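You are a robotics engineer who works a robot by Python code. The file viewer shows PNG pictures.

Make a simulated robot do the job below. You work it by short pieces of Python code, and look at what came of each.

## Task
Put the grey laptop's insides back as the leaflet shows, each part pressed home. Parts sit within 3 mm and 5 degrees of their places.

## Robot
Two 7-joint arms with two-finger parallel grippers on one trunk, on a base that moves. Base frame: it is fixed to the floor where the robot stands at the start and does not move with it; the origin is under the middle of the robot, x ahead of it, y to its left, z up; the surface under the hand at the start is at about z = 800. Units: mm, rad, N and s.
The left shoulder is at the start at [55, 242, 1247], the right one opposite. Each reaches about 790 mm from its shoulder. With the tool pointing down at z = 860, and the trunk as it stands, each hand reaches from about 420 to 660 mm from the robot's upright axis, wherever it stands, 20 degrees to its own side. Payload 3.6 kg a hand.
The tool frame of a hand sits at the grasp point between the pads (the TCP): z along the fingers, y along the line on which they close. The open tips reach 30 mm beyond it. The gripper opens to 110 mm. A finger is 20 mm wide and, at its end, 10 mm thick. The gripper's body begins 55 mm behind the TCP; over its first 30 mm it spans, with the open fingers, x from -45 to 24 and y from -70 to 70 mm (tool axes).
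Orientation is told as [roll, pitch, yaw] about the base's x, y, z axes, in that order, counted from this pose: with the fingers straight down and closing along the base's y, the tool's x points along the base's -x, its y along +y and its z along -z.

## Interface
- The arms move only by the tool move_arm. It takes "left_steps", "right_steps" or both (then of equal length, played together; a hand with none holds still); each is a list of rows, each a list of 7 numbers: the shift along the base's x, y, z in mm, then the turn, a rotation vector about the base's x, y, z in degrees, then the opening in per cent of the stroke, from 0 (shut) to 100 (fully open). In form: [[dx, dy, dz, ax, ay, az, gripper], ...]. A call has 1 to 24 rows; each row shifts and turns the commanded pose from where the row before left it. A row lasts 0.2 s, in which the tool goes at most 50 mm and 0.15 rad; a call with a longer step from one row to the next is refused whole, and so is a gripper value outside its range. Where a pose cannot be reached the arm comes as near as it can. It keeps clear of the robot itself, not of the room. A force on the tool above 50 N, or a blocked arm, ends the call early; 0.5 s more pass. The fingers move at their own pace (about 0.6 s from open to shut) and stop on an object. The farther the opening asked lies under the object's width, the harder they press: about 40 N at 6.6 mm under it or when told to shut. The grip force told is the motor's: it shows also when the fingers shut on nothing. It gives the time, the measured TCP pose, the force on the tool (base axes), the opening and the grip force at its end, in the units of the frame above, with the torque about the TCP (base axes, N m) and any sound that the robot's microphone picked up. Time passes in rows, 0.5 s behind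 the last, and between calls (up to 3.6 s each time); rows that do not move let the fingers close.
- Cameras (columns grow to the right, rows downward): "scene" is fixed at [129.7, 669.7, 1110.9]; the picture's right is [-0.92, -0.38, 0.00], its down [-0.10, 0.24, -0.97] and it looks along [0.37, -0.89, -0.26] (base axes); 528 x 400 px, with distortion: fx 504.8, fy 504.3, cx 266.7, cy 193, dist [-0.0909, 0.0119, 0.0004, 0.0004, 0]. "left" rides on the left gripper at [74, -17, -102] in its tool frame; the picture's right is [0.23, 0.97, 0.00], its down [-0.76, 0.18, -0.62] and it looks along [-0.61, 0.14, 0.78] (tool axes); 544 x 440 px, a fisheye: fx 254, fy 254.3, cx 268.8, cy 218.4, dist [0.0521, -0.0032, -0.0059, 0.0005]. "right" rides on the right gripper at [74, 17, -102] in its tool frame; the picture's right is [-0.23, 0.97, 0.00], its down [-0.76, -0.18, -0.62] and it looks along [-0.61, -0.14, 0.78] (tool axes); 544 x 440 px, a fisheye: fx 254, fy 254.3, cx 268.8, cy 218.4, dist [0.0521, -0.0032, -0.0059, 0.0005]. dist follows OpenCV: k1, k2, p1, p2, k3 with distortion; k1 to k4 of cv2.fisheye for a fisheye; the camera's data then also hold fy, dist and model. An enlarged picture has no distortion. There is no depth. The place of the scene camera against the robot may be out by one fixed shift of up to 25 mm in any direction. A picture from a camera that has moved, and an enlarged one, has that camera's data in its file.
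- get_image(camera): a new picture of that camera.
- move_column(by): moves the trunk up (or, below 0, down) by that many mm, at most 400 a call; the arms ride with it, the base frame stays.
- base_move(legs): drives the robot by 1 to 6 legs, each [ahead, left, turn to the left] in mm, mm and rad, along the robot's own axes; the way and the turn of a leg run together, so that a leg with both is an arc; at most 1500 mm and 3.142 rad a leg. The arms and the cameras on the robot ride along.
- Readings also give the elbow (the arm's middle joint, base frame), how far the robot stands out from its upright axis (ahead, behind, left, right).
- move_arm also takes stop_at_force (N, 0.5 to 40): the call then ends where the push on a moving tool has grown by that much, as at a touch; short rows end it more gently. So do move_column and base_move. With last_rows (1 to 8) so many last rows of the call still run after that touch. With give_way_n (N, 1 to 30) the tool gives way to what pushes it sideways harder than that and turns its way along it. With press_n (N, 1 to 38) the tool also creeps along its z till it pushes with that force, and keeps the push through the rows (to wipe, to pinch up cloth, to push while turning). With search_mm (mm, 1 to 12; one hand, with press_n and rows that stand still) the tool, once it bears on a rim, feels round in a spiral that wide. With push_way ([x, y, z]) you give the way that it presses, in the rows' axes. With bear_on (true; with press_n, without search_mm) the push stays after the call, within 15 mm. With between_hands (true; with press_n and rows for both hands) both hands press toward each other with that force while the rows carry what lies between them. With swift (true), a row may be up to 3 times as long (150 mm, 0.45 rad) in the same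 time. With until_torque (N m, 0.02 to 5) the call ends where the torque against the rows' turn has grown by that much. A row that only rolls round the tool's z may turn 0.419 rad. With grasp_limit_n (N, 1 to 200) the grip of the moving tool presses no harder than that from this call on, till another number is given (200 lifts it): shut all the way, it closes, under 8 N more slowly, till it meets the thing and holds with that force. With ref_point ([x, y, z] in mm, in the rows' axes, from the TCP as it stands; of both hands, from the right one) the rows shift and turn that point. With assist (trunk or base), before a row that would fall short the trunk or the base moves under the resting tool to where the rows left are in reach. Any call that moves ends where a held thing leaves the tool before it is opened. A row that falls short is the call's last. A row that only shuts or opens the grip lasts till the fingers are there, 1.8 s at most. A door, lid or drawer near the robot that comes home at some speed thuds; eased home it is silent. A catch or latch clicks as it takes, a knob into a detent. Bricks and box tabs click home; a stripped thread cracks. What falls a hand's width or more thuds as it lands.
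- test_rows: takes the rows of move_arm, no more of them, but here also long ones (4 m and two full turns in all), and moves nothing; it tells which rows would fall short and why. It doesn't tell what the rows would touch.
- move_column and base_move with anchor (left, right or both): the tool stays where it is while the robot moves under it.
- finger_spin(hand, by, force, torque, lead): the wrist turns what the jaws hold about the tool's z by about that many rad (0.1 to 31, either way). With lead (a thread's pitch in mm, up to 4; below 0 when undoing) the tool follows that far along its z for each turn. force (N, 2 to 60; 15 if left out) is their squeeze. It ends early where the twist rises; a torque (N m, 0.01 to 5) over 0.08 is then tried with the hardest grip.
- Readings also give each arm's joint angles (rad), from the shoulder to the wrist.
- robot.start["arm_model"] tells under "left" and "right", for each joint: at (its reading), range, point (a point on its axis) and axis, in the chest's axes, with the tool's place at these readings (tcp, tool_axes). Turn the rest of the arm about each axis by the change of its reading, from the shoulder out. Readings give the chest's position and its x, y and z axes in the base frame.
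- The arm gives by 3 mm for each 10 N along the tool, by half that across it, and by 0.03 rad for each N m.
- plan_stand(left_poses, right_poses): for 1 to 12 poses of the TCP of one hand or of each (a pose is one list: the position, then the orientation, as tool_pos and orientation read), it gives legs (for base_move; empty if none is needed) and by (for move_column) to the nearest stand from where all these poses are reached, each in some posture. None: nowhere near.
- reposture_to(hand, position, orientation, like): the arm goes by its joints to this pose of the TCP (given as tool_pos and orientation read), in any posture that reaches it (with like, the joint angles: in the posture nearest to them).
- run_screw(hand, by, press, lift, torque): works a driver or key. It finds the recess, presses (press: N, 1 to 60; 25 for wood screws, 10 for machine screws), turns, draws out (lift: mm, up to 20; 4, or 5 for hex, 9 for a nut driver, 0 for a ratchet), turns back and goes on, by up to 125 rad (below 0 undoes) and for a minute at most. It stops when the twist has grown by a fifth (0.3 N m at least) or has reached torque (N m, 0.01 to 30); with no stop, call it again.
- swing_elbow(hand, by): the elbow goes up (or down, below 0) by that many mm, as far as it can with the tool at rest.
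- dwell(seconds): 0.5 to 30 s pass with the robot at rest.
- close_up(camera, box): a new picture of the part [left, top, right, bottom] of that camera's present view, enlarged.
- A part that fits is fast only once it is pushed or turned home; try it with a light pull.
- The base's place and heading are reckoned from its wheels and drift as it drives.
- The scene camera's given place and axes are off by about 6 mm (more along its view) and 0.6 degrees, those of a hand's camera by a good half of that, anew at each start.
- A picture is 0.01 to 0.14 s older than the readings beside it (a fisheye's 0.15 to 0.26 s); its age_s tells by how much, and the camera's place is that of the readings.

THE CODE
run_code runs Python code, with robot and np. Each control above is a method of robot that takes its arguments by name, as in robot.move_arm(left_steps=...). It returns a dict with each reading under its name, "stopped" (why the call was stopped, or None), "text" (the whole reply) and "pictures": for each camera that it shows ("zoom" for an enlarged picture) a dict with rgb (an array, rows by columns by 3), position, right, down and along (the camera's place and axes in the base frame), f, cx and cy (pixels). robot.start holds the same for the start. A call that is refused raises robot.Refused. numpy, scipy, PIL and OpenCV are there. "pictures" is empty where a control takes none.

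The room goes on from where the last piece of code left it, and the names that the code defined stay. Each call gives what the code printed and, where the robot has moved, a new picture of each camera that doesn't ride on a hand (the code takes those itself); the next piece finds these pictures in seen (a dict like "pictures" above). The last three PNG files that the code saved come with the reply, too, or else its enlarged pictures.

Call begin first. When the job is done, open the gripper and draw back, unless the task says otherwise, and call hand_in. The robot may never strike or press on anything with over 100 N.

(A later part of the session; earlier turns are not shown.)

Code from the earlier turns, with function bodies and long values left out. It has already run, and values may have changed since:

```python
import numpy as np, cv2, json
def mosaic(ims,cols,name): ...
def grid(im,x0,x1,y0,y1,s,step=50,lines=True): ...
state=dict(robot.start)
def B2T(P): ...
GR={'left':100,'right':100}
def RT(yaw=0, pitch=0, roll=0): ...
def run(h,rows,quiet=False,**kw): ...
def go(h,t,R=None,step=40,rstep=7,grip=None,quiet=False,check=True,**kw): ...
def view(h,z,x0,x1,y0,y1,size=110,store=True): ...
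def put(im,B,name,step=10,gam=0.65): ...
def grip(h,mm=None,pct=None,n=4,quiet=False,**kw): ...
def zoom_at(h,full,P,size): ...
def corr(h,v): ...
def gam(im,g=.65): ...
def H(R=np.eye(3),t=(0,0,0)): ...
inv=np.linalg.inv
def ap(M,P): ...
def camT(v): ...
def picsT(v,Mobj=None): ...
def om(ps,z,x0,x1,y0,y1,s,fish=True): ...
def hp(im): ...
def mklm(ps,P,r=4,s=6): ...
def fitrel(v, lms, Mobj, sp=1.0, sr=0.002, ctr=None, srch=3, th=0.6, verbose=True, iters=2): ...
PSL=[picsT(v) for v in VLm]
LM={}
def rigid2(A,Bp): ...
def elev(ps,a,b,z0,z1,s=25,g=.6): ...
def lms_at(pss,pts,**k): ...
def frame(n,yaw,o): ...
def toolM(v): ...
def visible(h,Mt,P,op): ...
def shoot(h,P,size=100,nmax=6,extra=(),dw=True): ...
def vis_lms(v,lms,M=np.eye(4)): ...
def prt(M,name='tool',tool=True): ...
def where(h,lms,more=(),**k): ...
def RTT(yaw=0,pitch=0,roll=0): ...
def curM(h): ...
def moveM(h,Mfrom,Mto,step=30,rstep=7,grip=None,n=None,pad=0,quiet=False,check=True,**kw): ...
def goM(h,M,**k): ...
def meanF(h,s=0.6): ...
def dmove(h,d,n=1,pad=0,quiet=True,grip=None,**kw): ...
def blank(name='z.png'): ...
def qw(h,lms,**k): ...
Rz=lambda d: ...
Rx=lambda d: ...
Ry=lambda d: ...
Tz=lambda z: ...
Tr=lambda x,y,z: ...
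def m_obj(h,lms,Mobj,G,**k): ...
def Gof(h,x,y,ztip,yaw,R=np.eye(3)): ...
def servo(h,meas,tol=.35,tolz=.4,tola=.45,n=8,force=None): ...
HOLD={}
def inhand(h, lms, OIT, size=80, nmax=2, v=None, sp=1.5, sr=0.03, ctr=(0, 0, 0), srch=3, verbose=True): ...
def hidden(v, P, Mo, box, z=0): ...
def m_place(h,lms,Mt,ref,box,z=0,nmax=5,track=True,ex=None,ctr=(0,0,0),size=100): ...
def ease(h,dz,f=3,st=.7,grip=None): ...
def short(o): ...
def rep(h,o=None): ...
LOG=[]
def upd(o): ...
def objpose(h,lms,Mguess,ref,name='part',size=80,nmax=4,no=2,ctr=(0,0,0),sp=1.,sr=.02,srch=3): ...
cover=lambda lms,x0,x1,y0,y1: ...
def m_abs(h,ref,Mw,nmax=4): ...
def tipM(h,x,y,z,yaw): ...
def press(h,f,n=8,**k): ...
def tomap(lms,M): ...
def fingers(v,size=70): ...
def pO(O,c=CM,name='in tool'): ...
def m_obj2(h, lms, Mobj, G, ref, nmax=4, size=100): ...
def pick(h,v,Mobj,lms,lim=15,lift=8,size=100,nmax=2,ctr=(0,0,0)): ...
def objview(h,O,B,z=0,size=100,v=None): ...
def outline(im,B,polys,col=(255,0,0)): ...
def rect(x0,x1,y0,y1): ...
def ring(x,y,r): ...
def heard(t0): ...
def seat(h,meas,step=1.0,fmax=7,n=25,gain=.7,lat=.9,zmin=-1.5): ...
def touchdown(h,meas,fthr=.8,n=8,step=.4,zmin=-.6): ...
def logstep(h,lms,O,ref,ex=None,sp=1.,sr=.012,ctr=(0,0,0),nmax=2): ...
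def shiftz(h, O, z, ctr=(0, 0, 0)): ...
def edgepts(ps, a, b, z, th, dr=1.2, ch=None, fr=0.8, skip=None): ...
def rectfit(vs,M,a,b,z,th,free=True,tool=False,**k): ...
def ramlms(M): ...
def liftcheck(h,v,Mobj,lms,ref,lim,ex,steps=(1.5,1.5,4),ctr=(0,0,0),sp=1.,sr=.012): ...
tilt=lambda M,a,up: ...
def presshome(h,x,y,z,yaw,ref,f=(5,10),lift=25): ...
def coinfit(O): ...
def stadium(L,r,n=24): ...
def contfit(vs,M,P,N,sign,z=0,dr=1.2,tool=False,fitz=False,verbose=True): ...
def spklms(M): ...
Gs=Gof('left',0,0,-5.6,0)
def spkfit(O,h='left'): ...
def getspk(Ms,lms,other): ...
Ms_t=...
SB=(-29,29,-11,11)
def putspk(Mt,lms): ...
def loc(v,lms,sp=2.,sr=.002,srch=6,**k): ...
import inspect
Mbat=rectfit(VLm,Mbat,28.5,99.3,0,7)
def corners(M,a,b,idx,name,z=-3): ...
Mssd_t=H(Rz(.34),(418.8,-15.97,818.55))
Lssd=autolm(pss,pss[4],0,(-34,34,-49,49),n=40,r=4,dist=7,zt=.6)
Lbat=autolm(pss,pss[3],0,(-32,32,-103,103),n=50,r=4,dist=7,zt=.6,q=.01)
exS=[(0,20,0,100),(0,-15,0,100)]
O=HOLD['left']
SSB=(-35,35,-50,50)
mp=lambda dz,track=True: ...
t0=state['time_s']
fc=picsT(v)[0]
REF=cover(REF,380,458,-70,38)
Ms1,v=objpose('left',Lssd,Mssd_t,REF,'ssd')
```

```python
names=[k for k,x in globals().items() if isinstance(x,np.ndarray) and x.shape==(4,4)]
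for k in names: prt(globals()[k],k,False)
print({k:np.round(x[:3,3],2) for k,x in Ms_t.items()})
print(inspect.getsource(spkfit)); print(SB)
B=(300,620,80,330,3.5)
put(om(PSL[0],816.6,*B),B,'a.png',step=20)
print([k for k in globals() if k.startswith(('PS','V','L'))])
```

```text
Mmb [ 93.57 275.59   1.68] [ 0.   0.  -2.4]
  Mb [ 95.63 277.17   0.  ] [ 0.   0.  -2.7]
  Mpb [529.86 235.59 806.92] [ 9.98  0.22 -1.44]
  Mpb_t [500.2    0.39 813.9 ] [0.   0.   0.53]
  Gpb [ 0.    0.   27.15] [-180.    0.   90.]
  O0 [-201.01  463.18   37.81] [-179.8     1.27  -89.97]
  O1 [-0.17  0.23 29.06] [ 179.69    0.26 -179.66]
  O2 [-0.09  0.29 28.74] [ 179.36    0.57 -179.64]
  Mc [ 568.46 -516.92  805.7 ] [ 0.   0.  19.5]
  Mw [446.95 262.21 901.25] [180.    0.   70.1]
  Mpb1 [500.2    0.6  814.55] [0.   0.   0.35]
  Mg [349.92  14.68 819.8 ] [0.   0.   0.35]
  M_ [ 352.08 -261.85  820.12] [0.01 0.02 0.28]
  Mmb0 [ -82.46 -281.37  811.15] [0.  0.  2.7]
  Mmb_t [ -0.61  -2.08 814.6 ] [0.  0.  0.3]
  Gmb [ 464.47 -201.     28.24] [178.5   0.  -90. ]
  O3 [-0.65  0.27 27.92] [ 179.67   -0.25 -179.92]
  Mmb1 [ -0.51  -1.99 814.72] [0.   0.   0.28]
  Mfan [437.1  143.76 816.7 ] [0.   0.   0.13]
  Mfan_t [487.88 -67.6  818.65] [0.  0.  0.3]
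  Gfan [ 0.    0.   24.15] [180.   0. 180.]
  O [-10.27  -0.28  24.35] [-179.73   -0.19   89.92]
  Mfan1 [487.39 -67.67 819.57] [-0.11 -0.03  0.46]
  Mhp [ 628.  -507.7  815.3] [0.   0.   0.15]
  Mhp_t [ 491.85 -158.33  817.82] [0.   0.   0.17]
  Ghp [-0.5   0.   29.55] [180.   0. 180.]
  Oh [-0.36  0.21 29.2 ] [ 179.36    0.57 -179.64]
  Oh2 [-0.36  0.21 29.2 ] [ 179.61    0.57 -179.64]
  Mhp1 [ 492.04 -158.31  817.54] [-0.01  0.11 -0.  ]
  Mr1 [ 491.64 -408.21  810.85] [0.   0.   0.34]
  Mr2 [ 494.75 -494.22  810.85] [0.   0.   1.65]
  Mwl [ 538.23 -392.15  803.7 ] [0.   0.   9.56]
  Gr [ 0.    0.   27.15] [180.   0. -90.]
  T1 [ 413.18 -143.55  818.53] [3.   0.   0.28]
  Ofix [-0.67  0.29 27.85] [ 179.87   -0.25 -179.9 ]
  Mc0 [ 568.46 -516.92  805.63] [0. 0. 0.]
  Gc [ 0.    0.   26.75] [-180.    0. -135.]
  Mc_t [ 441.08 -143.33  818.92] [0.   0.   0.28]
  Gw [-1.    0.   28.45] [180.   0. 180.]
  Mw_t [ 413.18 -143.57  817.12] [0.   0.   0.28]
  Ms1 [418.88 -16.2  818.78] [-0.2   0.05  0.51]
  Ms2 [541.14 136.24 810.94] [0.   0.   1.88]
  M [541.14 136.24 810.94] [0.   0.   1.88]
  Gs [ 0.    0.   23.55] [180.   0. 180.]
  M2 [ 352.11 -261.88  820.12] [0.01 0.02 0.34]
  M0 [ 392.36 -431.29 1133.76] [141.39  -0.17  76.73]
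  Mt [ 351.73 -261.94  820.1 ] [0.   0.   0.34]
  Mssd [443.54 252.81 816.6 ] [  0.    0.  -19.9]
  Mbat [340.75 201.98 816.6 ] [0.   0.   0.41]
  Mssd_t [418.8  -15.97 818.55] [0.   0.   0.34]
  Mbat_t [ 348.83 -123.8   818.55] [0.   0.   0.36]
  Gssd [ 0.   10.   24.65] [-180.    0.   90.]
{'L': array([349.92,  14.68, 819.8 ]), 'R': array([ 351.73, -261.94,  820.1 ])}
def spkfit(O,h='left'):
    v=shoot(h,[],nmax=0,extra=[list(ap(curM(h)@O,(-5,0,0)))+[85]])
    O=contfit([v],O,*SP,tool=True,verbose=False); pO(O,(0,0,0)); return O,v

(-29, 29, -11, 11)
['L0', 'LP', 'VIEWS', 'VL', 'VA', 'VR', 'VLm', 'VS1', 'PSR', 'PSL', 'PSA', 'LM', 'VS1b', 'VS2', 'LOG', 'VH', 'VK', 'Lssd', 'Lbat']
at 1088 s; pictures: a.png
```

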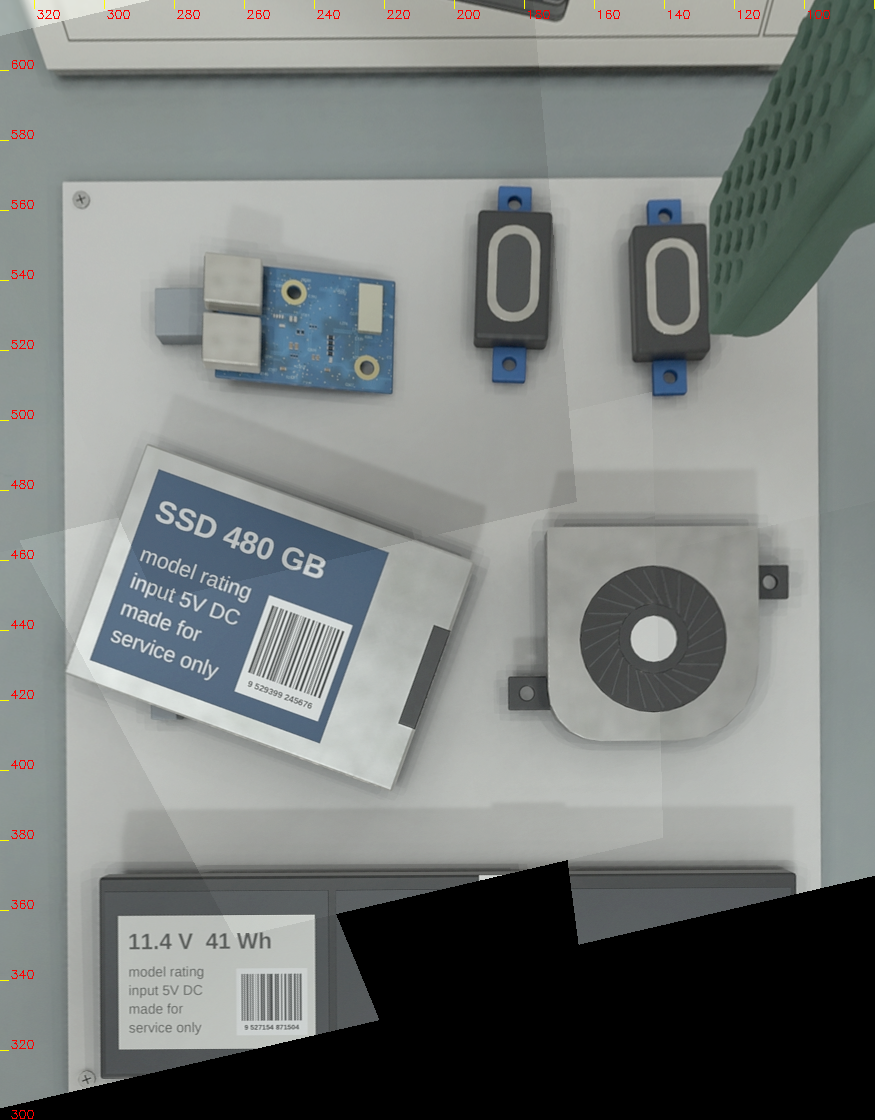

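```python
Mssd1=Ms1.copy(); REF=REF+tomap(Lssd,Mssd1)
go('left',[349,17,885],RT(0))
presshome('left',*ap(Ms_t['L'],(0,0,-.2)),0,REF,f=(8,16),lift=30)
print(LOG[-14:])
print(state['left_joint angles'], state["left joints allow a turn about the tool's z of"])
blank()
```

```text
left T=[347.9  18.3 883.4] o=[0. 0. 0.] F=[-0.   0.4 -0.4] open=0.0 gf=27.7
  err [  1.59  -0.05 -32.17] [ 0.1  -0.06 -0.23] F [ 0.2  0.1 -0.1]
  err [0.29 0.4  1.36] [ 0.07 -0.01 -0.16] F [-0.4  0.2  0.2]
  err [-0.39  0.51  0.42] [ 0.05  0.01 -0.17] F [-0.3  0.2 -0.1]
left T=[349.1  18.1 849.2] o=[0. 0. 0.] F=[-0.2 -0.1  1.4] open=0.0 gf=28.2 STOP:stopped in row 8 (left hand): the force on the tool changed by as much as was asked; the commanded pose now li
left T=[349.3  18.  849.2] o=[0. 0. 0.] F=[-0.7  1.7  8.7] open=0.0 gf=27.8
  F [-0.9  1.   8.3]
left T=[349.3  18.  849.2] o=[0. 0. 0.] F=[-2.3  3.4 16.8] open=0.0 gf=28.1
  F [-1.1  2.4 16. ]
  tip z 819.73 heard []
[(259.3, 'heard', 'pop'), (272.4, 'heard', 'snap'), (346.1, 'heard', 'snap'), (420.8, 'heard', 'snap'), (507.2, 'heard', 'snap'), (569.4, 'heard', 'snap'), (640.7, 'heard', 'snap'), (714.6, 'heard', 'snap'), (788.2, 'heard', 'snap'), (1071.1, 'heard', 'snap')]
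[1.82, 0.518, -1.897, 2.164, 1.899, -1.541, 2.101] [5.585, -1.047]
at 1104 s; pictures: scene, z.png
```

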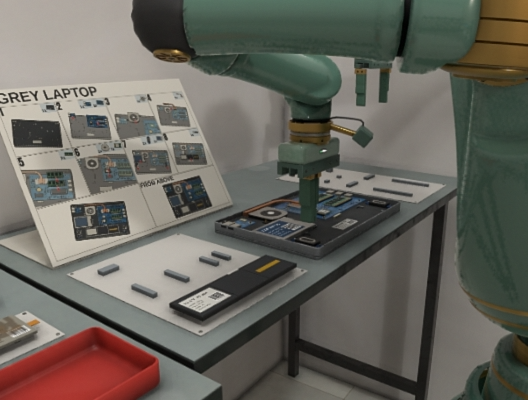

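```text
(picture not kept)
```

```python
MsL=Ms_t['L']
r=robot.test_rows(left_steps=[[0,0,0,0,0,-30,0]]*6+[[0,0,-40,0,0,0,0]]); print(r['text'])
grip('left',26,n=4)
v=servo('left',m_abs('left',REF,Tz(13)@MsL@Gs),tol=.5,tolz=.9)
O=inv(toolM(v))@MsL
O2,v2=spkfit(O); prt(toolM(v)@O2,'speaker L',False); prt(MsL,'goal',False)
mosaic([gam(v['ps'][0]['rgb']),gam(v2['ps'][1]['rgb'])],2,'a.png')
```

```text
every row is in reach
left T=[347.7  16.7 880.2] o=[0. 0. 0.] F=[1.  0.1 0.1] open=25.9 gf=0.1
  err [  0.32   0.59 -24.43] [ 0.1  -0.05  0.19] F [-0.4  0.3 -0. ]
  err [-0.58 -0.63 -0.61] [0.08 0.01 0.19] F [-0.2  0.3  0.3]
  err [ 0.36 -0.73 -0.18] [0.08 0.   0.18] F [0.  0.3 0.3]
  err [ 0.16  0.1  -0.3 ] [ 0.09 -0.    0.2 ] F [ 0.3  0.1 -0.3]
  in tool [ 0.1   0.24 36.85] [-179.91    0.    179.88]
  speaker L [349.66  14.77 819.8 ] [0.   0.   0.27]
  goal [349.92  14.68 819.8 ] [0.   0.   0.35]
at 1110 s; pictures: scene, a.png
```

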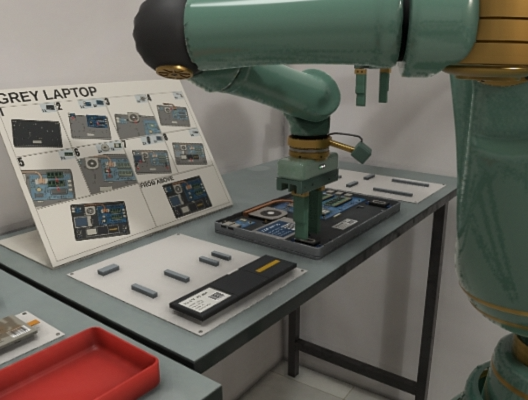

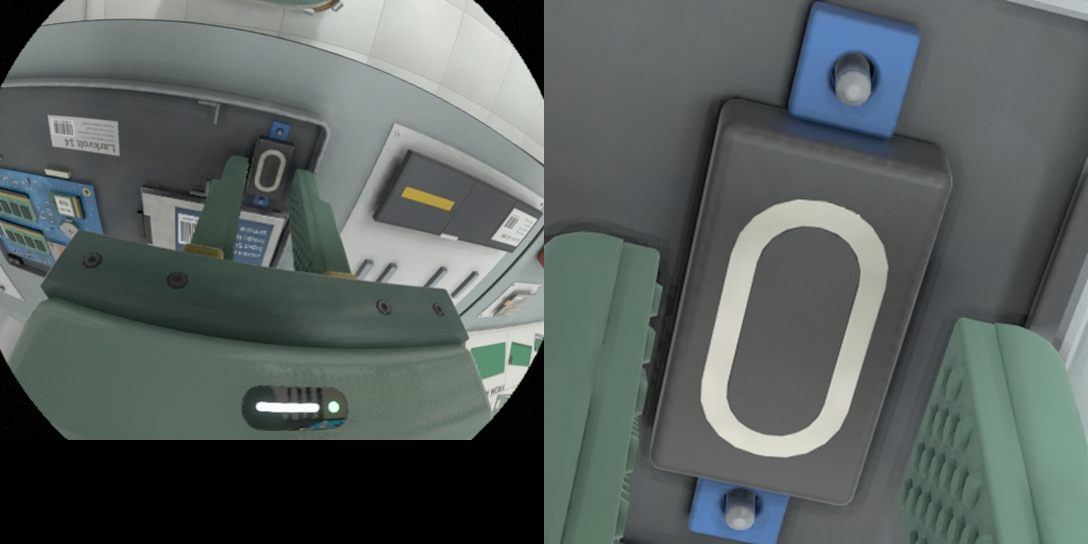

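```python
MsL1=toolM(v)@O2
grip('left',24.5,n=4)
v=servo('left',m_abs('left',REF,Tz(6)@MsL1@Gs),tol=.45,tolz=.9,force=3)
v=servo('left',m_abs('left',REF,MsL1@Gs),tol=.5,tolz=.6,force=3)
O=inv(toolM(v))@MsL1; pO(O,(0,0,0),'before')
t0=state['time_s']
grip('left',pct=0,n=9,grasp_limit_n=25); O,v=spkfit(O)
for s in (1,1,1.5):
    dmove('left',[0,0,s],n=2,quiet=False,stop_at_force=4); print(np.round(meanF('left'),1)); O,v=spkfit(O)
    if abs(meanF('left')[2])>2.5: break
print(heard(t0)); HOLD['left']=O
mosaic([gam(v['ps'][0]['rgb']),gam(v['ps'][1]['rgb'])],2,'a.png')
```

```text
left T=[348.7  16.8 857.5] o=[ 0.1 -0.2  0.1] F=[-0.3  0.7  0.3] open=25.2 gf=0.0
  err [ 0.02  0.91 -7.48] [-0.11  0.19  0.1 ] F [ 0.2  0.1 -0.2]
  err [-0.19 -0.46  0.88] [-0.1   0.21  0.1 ] F [ 0.1  0.3 -0.3]
  err [ 0.38 -0.57 -0.36] [-0.12  0.21  0.1 ] F [-0.   0.2  0.1]
  err [-0.55 -0.45  0.34] [ 0.04 -0.1  -0.24] F [-0.1 -0.   0.2]
  err [-0.67  0.29  0.28] [ 0.05 -0.1  -0.24] F [ 0.2  0.  -0.2]
  err [ 0.33  0.2  -0.26] [ 0.05 -0.11 -0.23] F [-0.  -0.3  0.1]
  err [ 0.3   0.18 -6.28] [ 0.05 -0.11 -0.24] F [-0.1  0.2 -0.4]
  err [-0.62  0.78  0.07] [ 0.05 -0.11  0.23] F [-0.4 -0.   0.2]
  err [-0.48  0.04  0.34] [ 0.02 -0.09  0.24] F [0.  0.3 0. ]
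  before [ 0.44  0.05 23.21] [-179.98    0.09  179.76]
left T=[349.2  18.  844.6] o=[ 0.4 -0.2  0.1] F=[0.7 2.7 0.3] open=20.8 gf=22.6
  in tool [ 0.45 -0.18 23.21] [-179.98    0.09  179.87]
left T=[349.3  18.8 843.8] o=[ 0.2 -0.2  0.3] F=[ 1.6 -0.3  0.1] open=20.8 gf=22.7
[ 0.7 -0.4  0.1]
  in tool [ 0.47 -0.22 23.21] [-179.98    0.09  179.9 ]
left T=[349.5  18.6 844.2] o=[ 0.2 -0.2  0.1] F=[ 0.8 -0.7  0.4] open=20.8 gf=22.4
[ 0.5 -0.1 -0.2]
  in tool [ 0.47 -0.22 23.21] [-179.98    0.09  179.9 ]
left T=[350.2  16.7 847.6] o=[ 0.3 -0.2  0.1] F=[ 1.6  0.7 -1.2] open=20.8 gf=22.5
[ 1.   0.5 -0.3]
  in tool [ 0.49 -0.23 23.21] [-179.98    0.09  179.9 ]
[]
at 1131 s; pictures: scene, a.png
```

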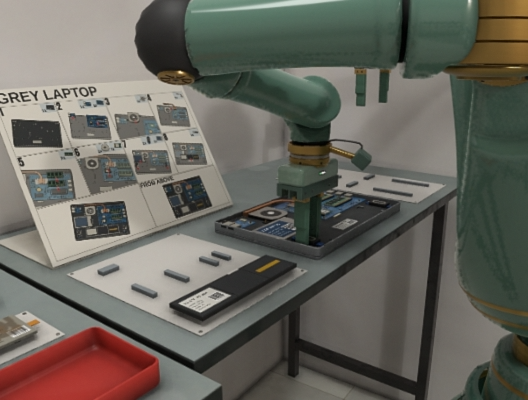

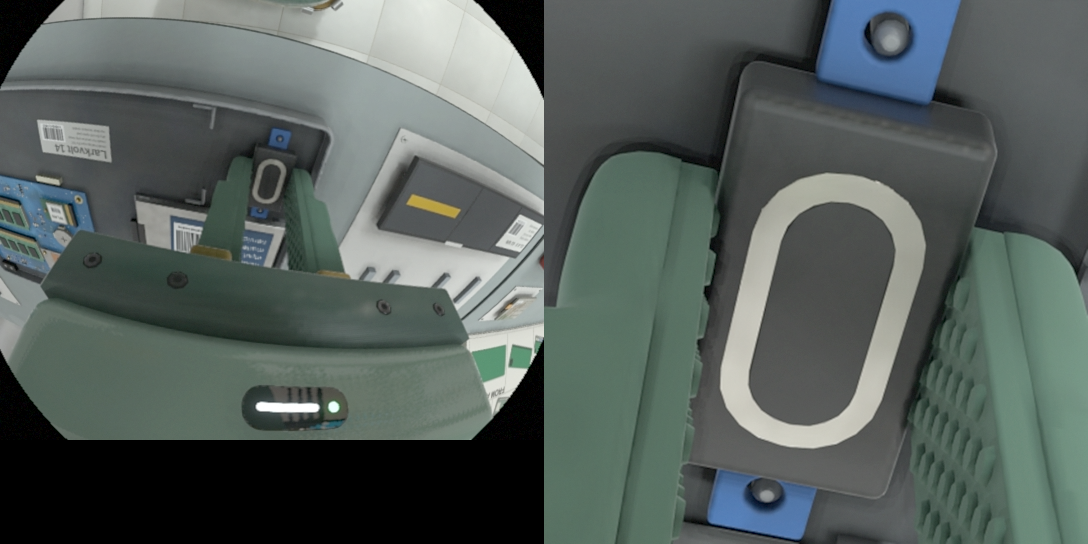

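```python
dmove('left',[0,0,6],n=4,quiet=False,stop_at_force=4); dmove('left',[0,0,40],n=4)
run('left',[[0,0,0,0,0,-7.5,GR['left']]]*24,False)
print(state['left_joint angles'])
O,v=spkfit(HOLD['left']); HOLD['left']=O
MsL180=MsL@H(Rz(180),(0,0,0))
v=qw('left',REF); prt(toolM(v)@O,'speaker',False); print(len(v['last'][0]))
mosaic([gam(p['rgb']) for p in v['ps'][:3]],3,'a.png')
```

```text
left T=[348.5  17.4 851.7] o=[ 0.3 -0.2  0.3] F=[-0.5  1.2 -0.4] open=20.8 gf=22.7
left T=[347.8  17.  891.6] o=[  0.1  -0.1 180. ] F=[-0.5  0.2 -0.3] open=20.8 gf=22.5
[1.508, 0.565, -1.529, 2.171, 1.991, -1.967, -0.904]
  in tool [ 0.44 -0.19 23.21] [-179.98    0.09  179.88]
  speaker [350.51  14.37 869.38] [   0.22   -0.27 -179.68]
139
at 1140 s; pictures: scene, a.png
```

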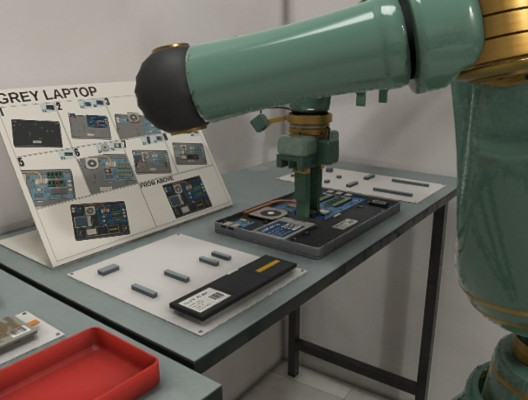

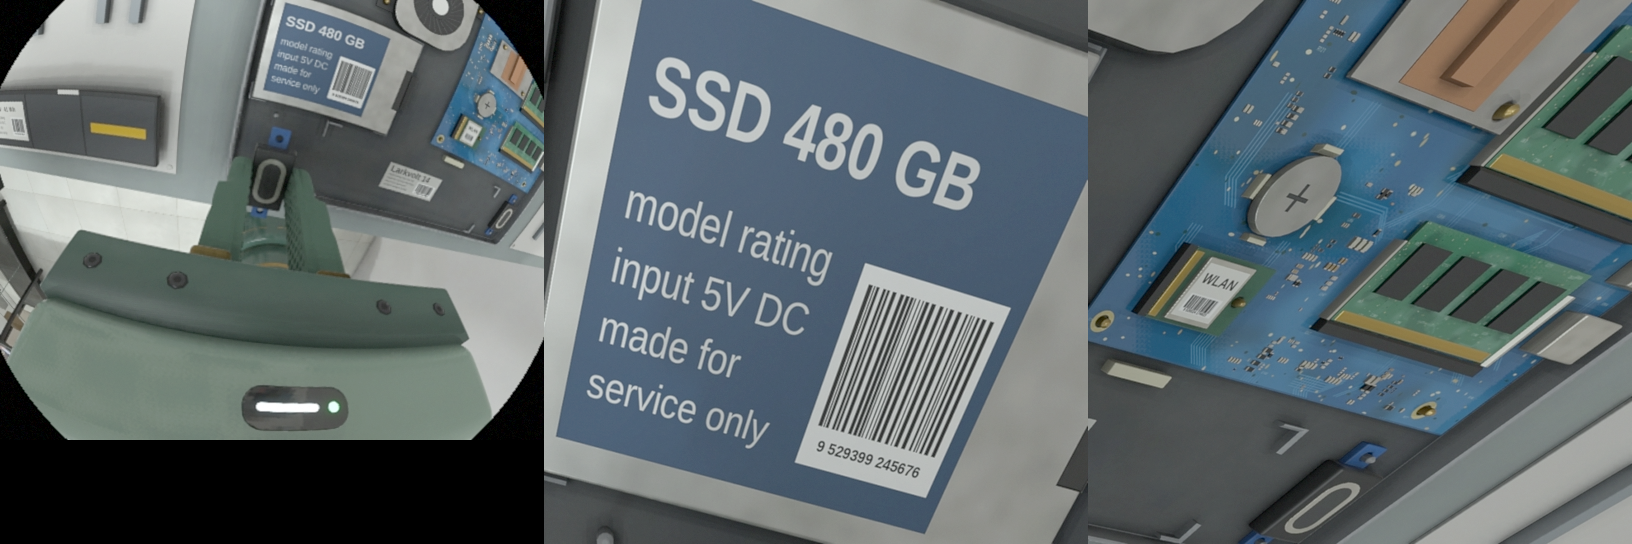

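```python
t0=state['time_s']
putspk(MsL180,None); print(heard(t0)); rep('left')
```

```text
left T=[349.6  16.4 870. ] o=[   0.1   -0.2 -179.8] F=[-0.2  0.5 -0.2] open=20.8 gf=23.0
  err [ -1.71   1.73 -13.26] [ 0.21 -0.16  0.01] F [0.  0.1 0. ]
  err [-0.17  0.18 -0.23] [ 0.17 -0.27 -0.01] F [-0.  -0.1  0.1]
45 0.03
  in tool [ 0.44 -0.19 23.21] [-179.98    0.09  179.88]
  d [-0.18  0.2  -5.77] [ 0.17 -0.27 -0.  ] F [-0.  -0.1 -0.2] gf 22.6
  d [ 0.82  0.12 -4.22] [ 0.16 -0.28 -0.01] F [ 0.1  0.  -0.4] gf 22.1
  d [-0.53  0.79 -1.52] [ 0.18 -0.27 -0.  ] F [ 0.  -0.  -0.1] gf 22.5
  d [-0.39  0.   -1.02] [ 0.16 -0.28 -0.01] F [ 0.2 -0.2 -0.2] gf 22.4
  d [ 0.13  0.11 -0.03] [ 0.14 -0.25 -0.01] F [ 0.3 -0.3  0.1] gf 22.4
  d [ 0.13  0.13 -7.56] [ 0.14 -0.25 -0.01] F [-0.1 -0.1  0.1] gf 22.7
  d [-0.28 -0.2  -5.76] [ 0.14 -0.22 -0.01] F [-0.2  0.2  0. ] gf 22.5
  d [-0.31 -0.22 -5.78] [ 0.14 -0.22 -0.02] F [-0.1  0.3 -0.1] gf 22.7
  d [ 0.01 -0.07 -4.41] [-0.18  0.06 -0.01] F [ 0.1 -0.1 -0.1] gf 22.4
  d [-0.41 -0.01 -2.93] [-0.16  0.04 -0.01] F [ 0.1 -0.1 -0.4] gf 22.5
  d [-0.41  0.08 -1.6 ] [-0.17  0.04 -0.01] F [-0.3 -0.  -0.7] gf 22.7
  d [ 0.56 -0.04 -1.05] [-0.15  0.06 -0.01] F [-0.1 -0.1 -0.3] gf 23.0
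  d [0.07 0.03 0.07] [-0.15  0.03 -0.  ] F [0.1 0.1 1.1] gf 22.9
  d [0.39 0.45 0.07] [-0.19  0.01 -0.01] F [0.5 1.1 1.4] gf 22.0
  d [0.35 0.42 0.12] [-0.14 -0.04 -0.  ] F [-0.5  2.1  7.3] gf 22.5
  part [349.56  14.31 819.68] [  -0.14   -0.04 -179.65]
  goal [349.92  14.68 819.8 ] [   0.      0.   -179.65]
[]
left T=[348.2  16.8 842.9] o=[  -0.2    0.1 -179.7] F=[-1.1  0.5  7.4] open=20.8 gf=22.5
at 1157 s; pictures: scene, a.png
```

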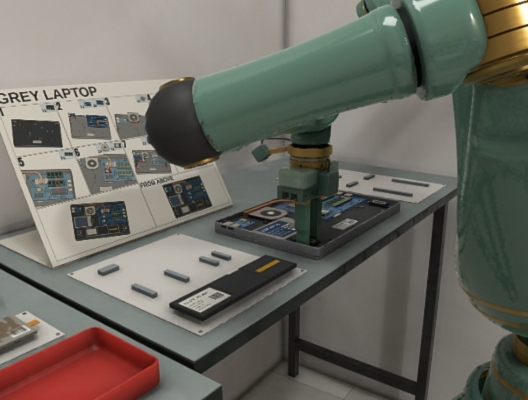

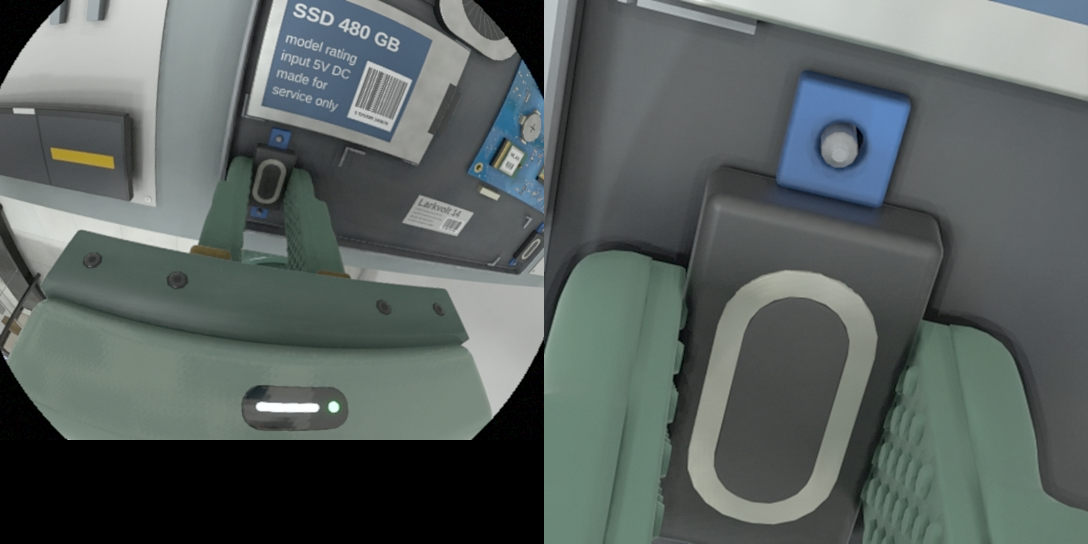

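```python
dmove('left',[0,0,2],n=2); 
v=qw('left',REF); d=MsL[:3,3]-(toolM(v)@HOLD['left'])[:3,3]; print(np.round(d,2),np.round(meanF('left'),1))
dmove('left',[d[0]*.5,d[1]*.5,9],n=6,quiet=False,stop_at_force=5); dmove('left',[0,0,40],n=4)
run('left',[[0,0,0,0,0,7.5,GR['left']]]*24,False)
O,v=spkfit(HOLD['left']); HOLD['left']=O
t0=state['time_s']
putspk(MsL,None); print(heard(t0)); rep('left')
```

```text
[ 0.1   0.1  -0.21] [-0.1 -0.1  0.1]
left T=[348.4  18.8 852.3] o=[  -0.2    0.2 -179.7] F=[-0.1  1.   0.2] open=20.8 gf=23.1
left T=[346.6  19.  892.7] o=[-0.2  0.3  0.1] F=[-0.1 -0.4 -0.2] open=20.8 gf=23.2
  in tool [ 0.45 -0.2  23.21] [-179.98    0.09  179.92]
left T=[351.8  15.5 869.7] o=[0.1 0.1 0.5] F=[ 0.5 -0.4  0.3] open=20.8 gf=22.3
  err [ -1.53   3.1  -12.96] [-0.24 -0.08 -0.32] F [-0.2 -0.   0.2]
  err [-0.77  0.72  0.64] [ 0.12  0.24 -0.33] F [ 0.2  0.2 -0.2]
  err [-0.84  0.83  0.53] [ 0.13  0.25 -0.32] F [-0.1  0.1 -0.3]
  err [-0.31 -0.47  0.03] [-0.27 -0.09  0.17] F [ 0.1 -0.  -0.1]
  err [ 0.71 -0.58  0.43] [-0.29 -0.09  0.18] F [ 0.2 -0.2  0.1]
  err [ 0.38 -0.2  -0.48] [0.11 0.18 0.18] F [-0.3  0.1  0. ]
56 0.08
  in tool [ 0.46 -0.22 23.21] [-179.98    0.09  179.92]
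  d [ 0.45 -0.19 -5.95] [0.11 0.17 0.18] F [-0.3 -0.2 -0.4] gf 22.4
  d [ 0.55  0.6  -3.41] [0.12 0.15 0.17] F [-0.   0.2  0.1] gf 22.7
  d [ 0.14  0.   -1.26] [0.11 0.19 0.17] F [-0.  -0.2 -0.2] gf 22.6
  d [-0.95  0.83  0.15] [0.11 0.21 0.17] F [-0.1 -0.3  0.1] gf 22.3
  d [-0.94  0.78 -7.35] [0.12 0.18 0.17] F [-0.6 -0.3 -0.1] gf 22.6
  d [-0.2  -0.7  -6.79] [0.11 0.2  0.16] F [-0.3 -0.3 -0.2] gf 22.5
  d [ 0.11  0.06 -7.32] [0.11 0.2  0.17] F [ 0.  -0.3 -0.3] gf 22.8
  d [ 0.43  0.05 -6.36] [0.12 0.21 0.19] F [-0.3 -0.1 -0.2] gf 22.0
  d [ 0.06  0.1  -5.78] [0.11 0.2  0.17] F [-0.2 -0.   0.2] gf 22.8
  d [-0.42  0.14 -4.24] [0.1  0.21 0.16] F [ 0.1  0.5 -0.5] gf 22.6
  d [ 0.52 -0.02 -2.9 ] [0.09 0.21 0.16] F [-0.2 -0.4 -0. ] gf 23.0
  d [ 0.06  0.1  -2.3 ] [0.09 0.2  0.16] F [-0.1  0.   0.2] gf 22.9
  d [ 0.23 -0.57 -1.79] [0.1  0.21 0.17] F [-0.2 -0.1 -0.7] gf 22.4
  d [ 0.47  0.08 -1.2 ] [0.11 0.22 0.18] F [0.1 0.3 0.1] gf 22.7
  d [ 0.    0.09 -0.64] [0.11 0.22 0.17] F [0.  0.1 0.1] gf 23.0
  d [ 0.26 -0.36 -0.07] [0.1  0.14 0.17] F [0.1 0.1 2.4] gf 22.8
  d [ 0.49 -0.08 -0.08] [-0.01  0.14  0.21] F [0.5 1.1 4.5] gf 23.1
  d [ 0.44  0.02 -0.05] [0.01 0.14 0.19] F [-0.1  1.4 10.2] gf 22.5
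  part [349.54  14.66 819.85] [-0.01 -0.14  0.16]
  goal [349.92  14.68 819.8 ] [0.   0.   0.35]
[]
left T=[348.6  18.6 842.9] o=[0.1 0.1 0. ] F=[1.2 0.3 5.1] open=20.8 gf=22.5
at 1190 s; pictures: scene, a.png
```

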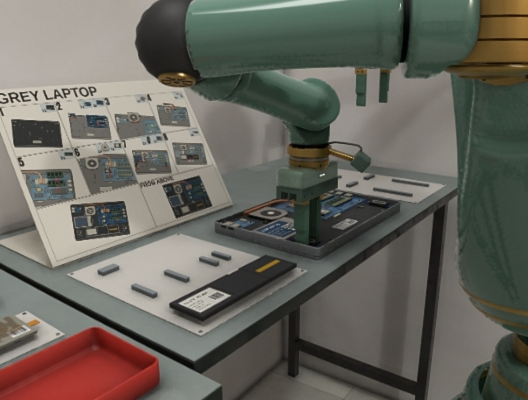

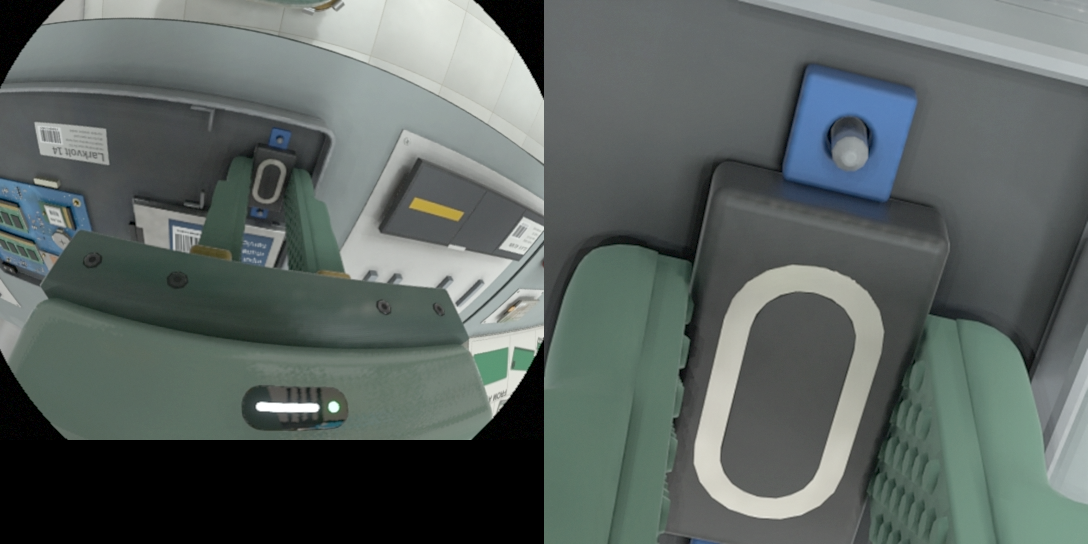

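```python
dmove('left',[0,0,1.5]); grip('left',25,n=3); dmove('left',[0,0,14],n=4)
presshome('left',*ap(Ms_t['L'],(0,0,-.2)),0,REF,lift=60)
go('left',[360,-110,930],RT(0),grip=90)
vA=view('left',815,300,410,-180,-60,size=80,store=False); corr('left',vA); loc(vA,vis_lms(vA,REF))
go('left',[340,-150,900],RT(-90),grip=90)
vB=view('left',815,300,410,-180,-60,size=80,store=False); corr('left',vB); loc(vB,vis_lms(vB,REF))
B=(300,410,-175,-75,8)
ims=[outline(gam(om(picsT(w),z,*B),.5),B,[rect(320.5,377.1,-223,-24.5),rect(377.1,387.1,-127.5,-107.5),rect(310.5,320.5,-127.5,-107.5)]) for w in(vA,vB) for z in (815,822)]
mosaic([grid(i,*B,step=10,lines=False) for i in ims],2,'a.png')
```

```text
left T=[349.6  18.1 842.9] o=[-0.1  0.1  0. ] F=[-0.9  0.3  0.4] open=25.0 gf=0.1
  err [-2.66 -4.63 -1.31] [ 0.17 -0.16  0.13] F [-0.1  0.1 -0. ]
  err [ 1.12  5.09 -1.86] [ 0.08 -0.06 -0.71] F [-0.7 -0.   0.4]
  err [-0.07 -0.17  0.1 ] [ 0.08 -0.1  -0.22] F [-0.  -0.2 -0.1]
left T=[351.   20.3 849.3] o=[-0.1  0.1  0. ] F=[ 0.1 -0.1  1.3] open=0.1 gf=30.9 STOP:stopped in row 7 (left hand): the force on the tool changed by as much as was asked; the commanded pose now li
left T=[350.7  20.3 849.1] o=[-0.1 -0.1  0. ] F=[-0.1  0.4  3.6] open=0.1 gf=31.8
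  F [-0.5  0.8  4.6]
left T=[350.8  20.4 849.3] o=[-0.1 -0.1  0. ] F=[-2.   3.2 13.5] open=0.1 gf=30.5
  F [-1.   1.7 10. ]
  tip z 819.75 heard []
left T=[ 358.  -108.8  930.7] o=[ 0.1  0.1 -0. ] F=[ 0.7 -0.6  0.6] open=98.8 gf=0.1
  cam in tool [  75.34  -16.86 -101.96] [-0.6073  0.1408  0.7819] 7
  fit n=27/27 med=0.04 dx= [-1.66  5.68 -0.29] drot(deg) [ 0.03  0.09 -0.12]
left T=[ 341.  -151.6  899.1] o=[ -0.2  -0.1 -90.3] F=[ 0.3 -0.7  0.6] open=98.8 gf=0.0
  cam in tool [  74.61  -17.12 -102.68] [-0.6067  0.1416  0.7824] 10
  fit n=25/29 med=0.07 dx= [-1.53  5.2  -0.01] drot(deg) [ 0.02 -0.01 -0.1 ]
at 1212 s; pictures: scene, a.png
```

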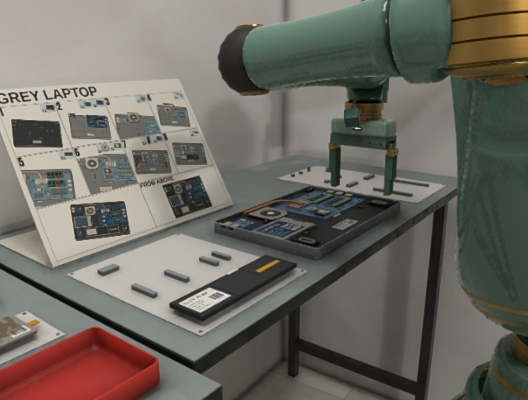

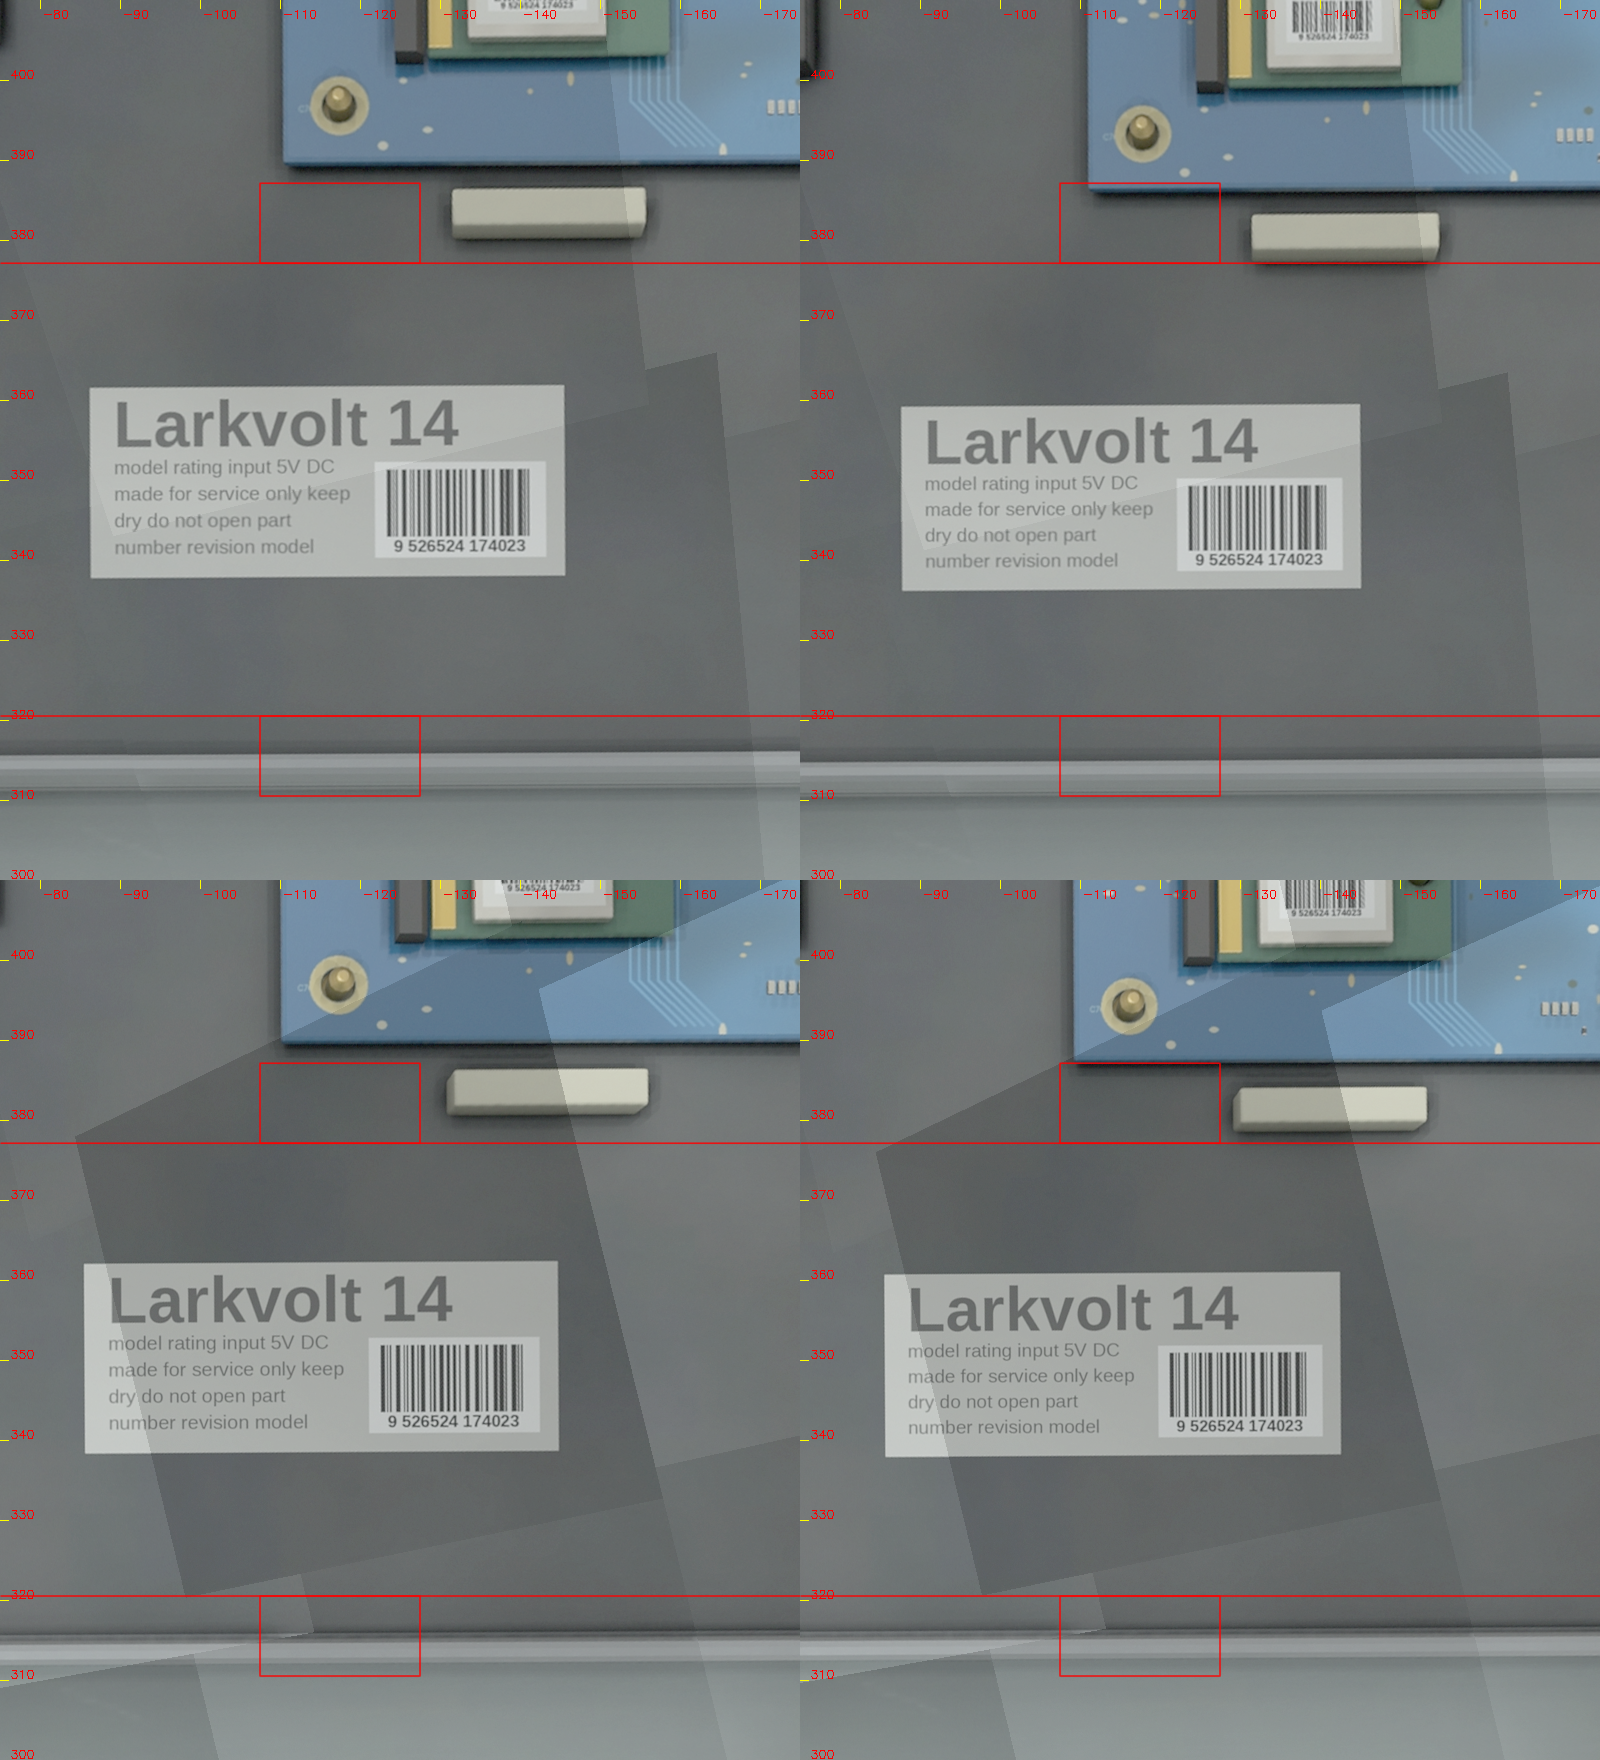

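```python
LOFF=H(np.eye(3),(-1.2,5.3,0))
def loc(v,lms,sp=2.,sr=.002,srch=6,**k):
    M0=LOFF if np.mean([l['P'][1] for l in lms])<60 else np.eye(4)
    M=fitrel(v,lms,M0,sp,sr,srch=srch,**k)
    if M is not None: v['M']=inv(M)@camT(v)
    if M is None or (v['last'][1]<.3).sum()<3: raise Exception('weak localisation')
    return True
Gbat=Gof('left',0,5,-3.6,-90)
RB=tomap(Lbat,Mbat)+LM['matL']
go('left',[340,0,930],RT(-90),grip=65/1.1)
goM('left',Tz(50)@Mbat@Gbat)
print(state['left_joint angles'],np.round(B2T(np.array(state['left_elbow']))))
v=servo('left',m_abs('left',RB,Tz(12)@Mbat@Gbat),tol=.6,tolz=.9); print(len(v['last'][0]))
ps=picsT(v,Mbat); fc=picsT(v)[0]
v['ps']+= [zoom_at('left',fc,ap(Mbat,p),60) for p in [(28,95,-3),(-28,95,-3)]]
mosaic([gam(p['rgb'],.5) for p in v['ps']],3,'a.png')
```

```text
left T=[339.5   1.1 931.2] o=[  0.2  -0.2 -90.1] F=[ 0.3 -0.3  0.3] open=64.9 gf=0.0
left T=[340.4 206.6 892.7] o=[ -0.2   0.1 -89.5] F=[-0.6 -1.2  1.1] open=64.9 gf=0.0
[1.506, 1.225, -1.536, 2.314, 1.934, -1.791, 0.089] [ 183.  449. 1113.]
  err [  0.51   0.51 -37.64] [-0.11 -0.18 -0.17] F [ 0.3  0.1 -0.2]
  err [ 0.03 -0.25  1.29] [-0.07 -0.33 -0.18] F [0.3 0.1 0. ]
  err [-0.38 -0.23  0.69] [-0.09 -0.17 -0.2 ] F [ 0.3 -0.  -0.1]
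21
at 1218 s; pictures: scene, a.png
```

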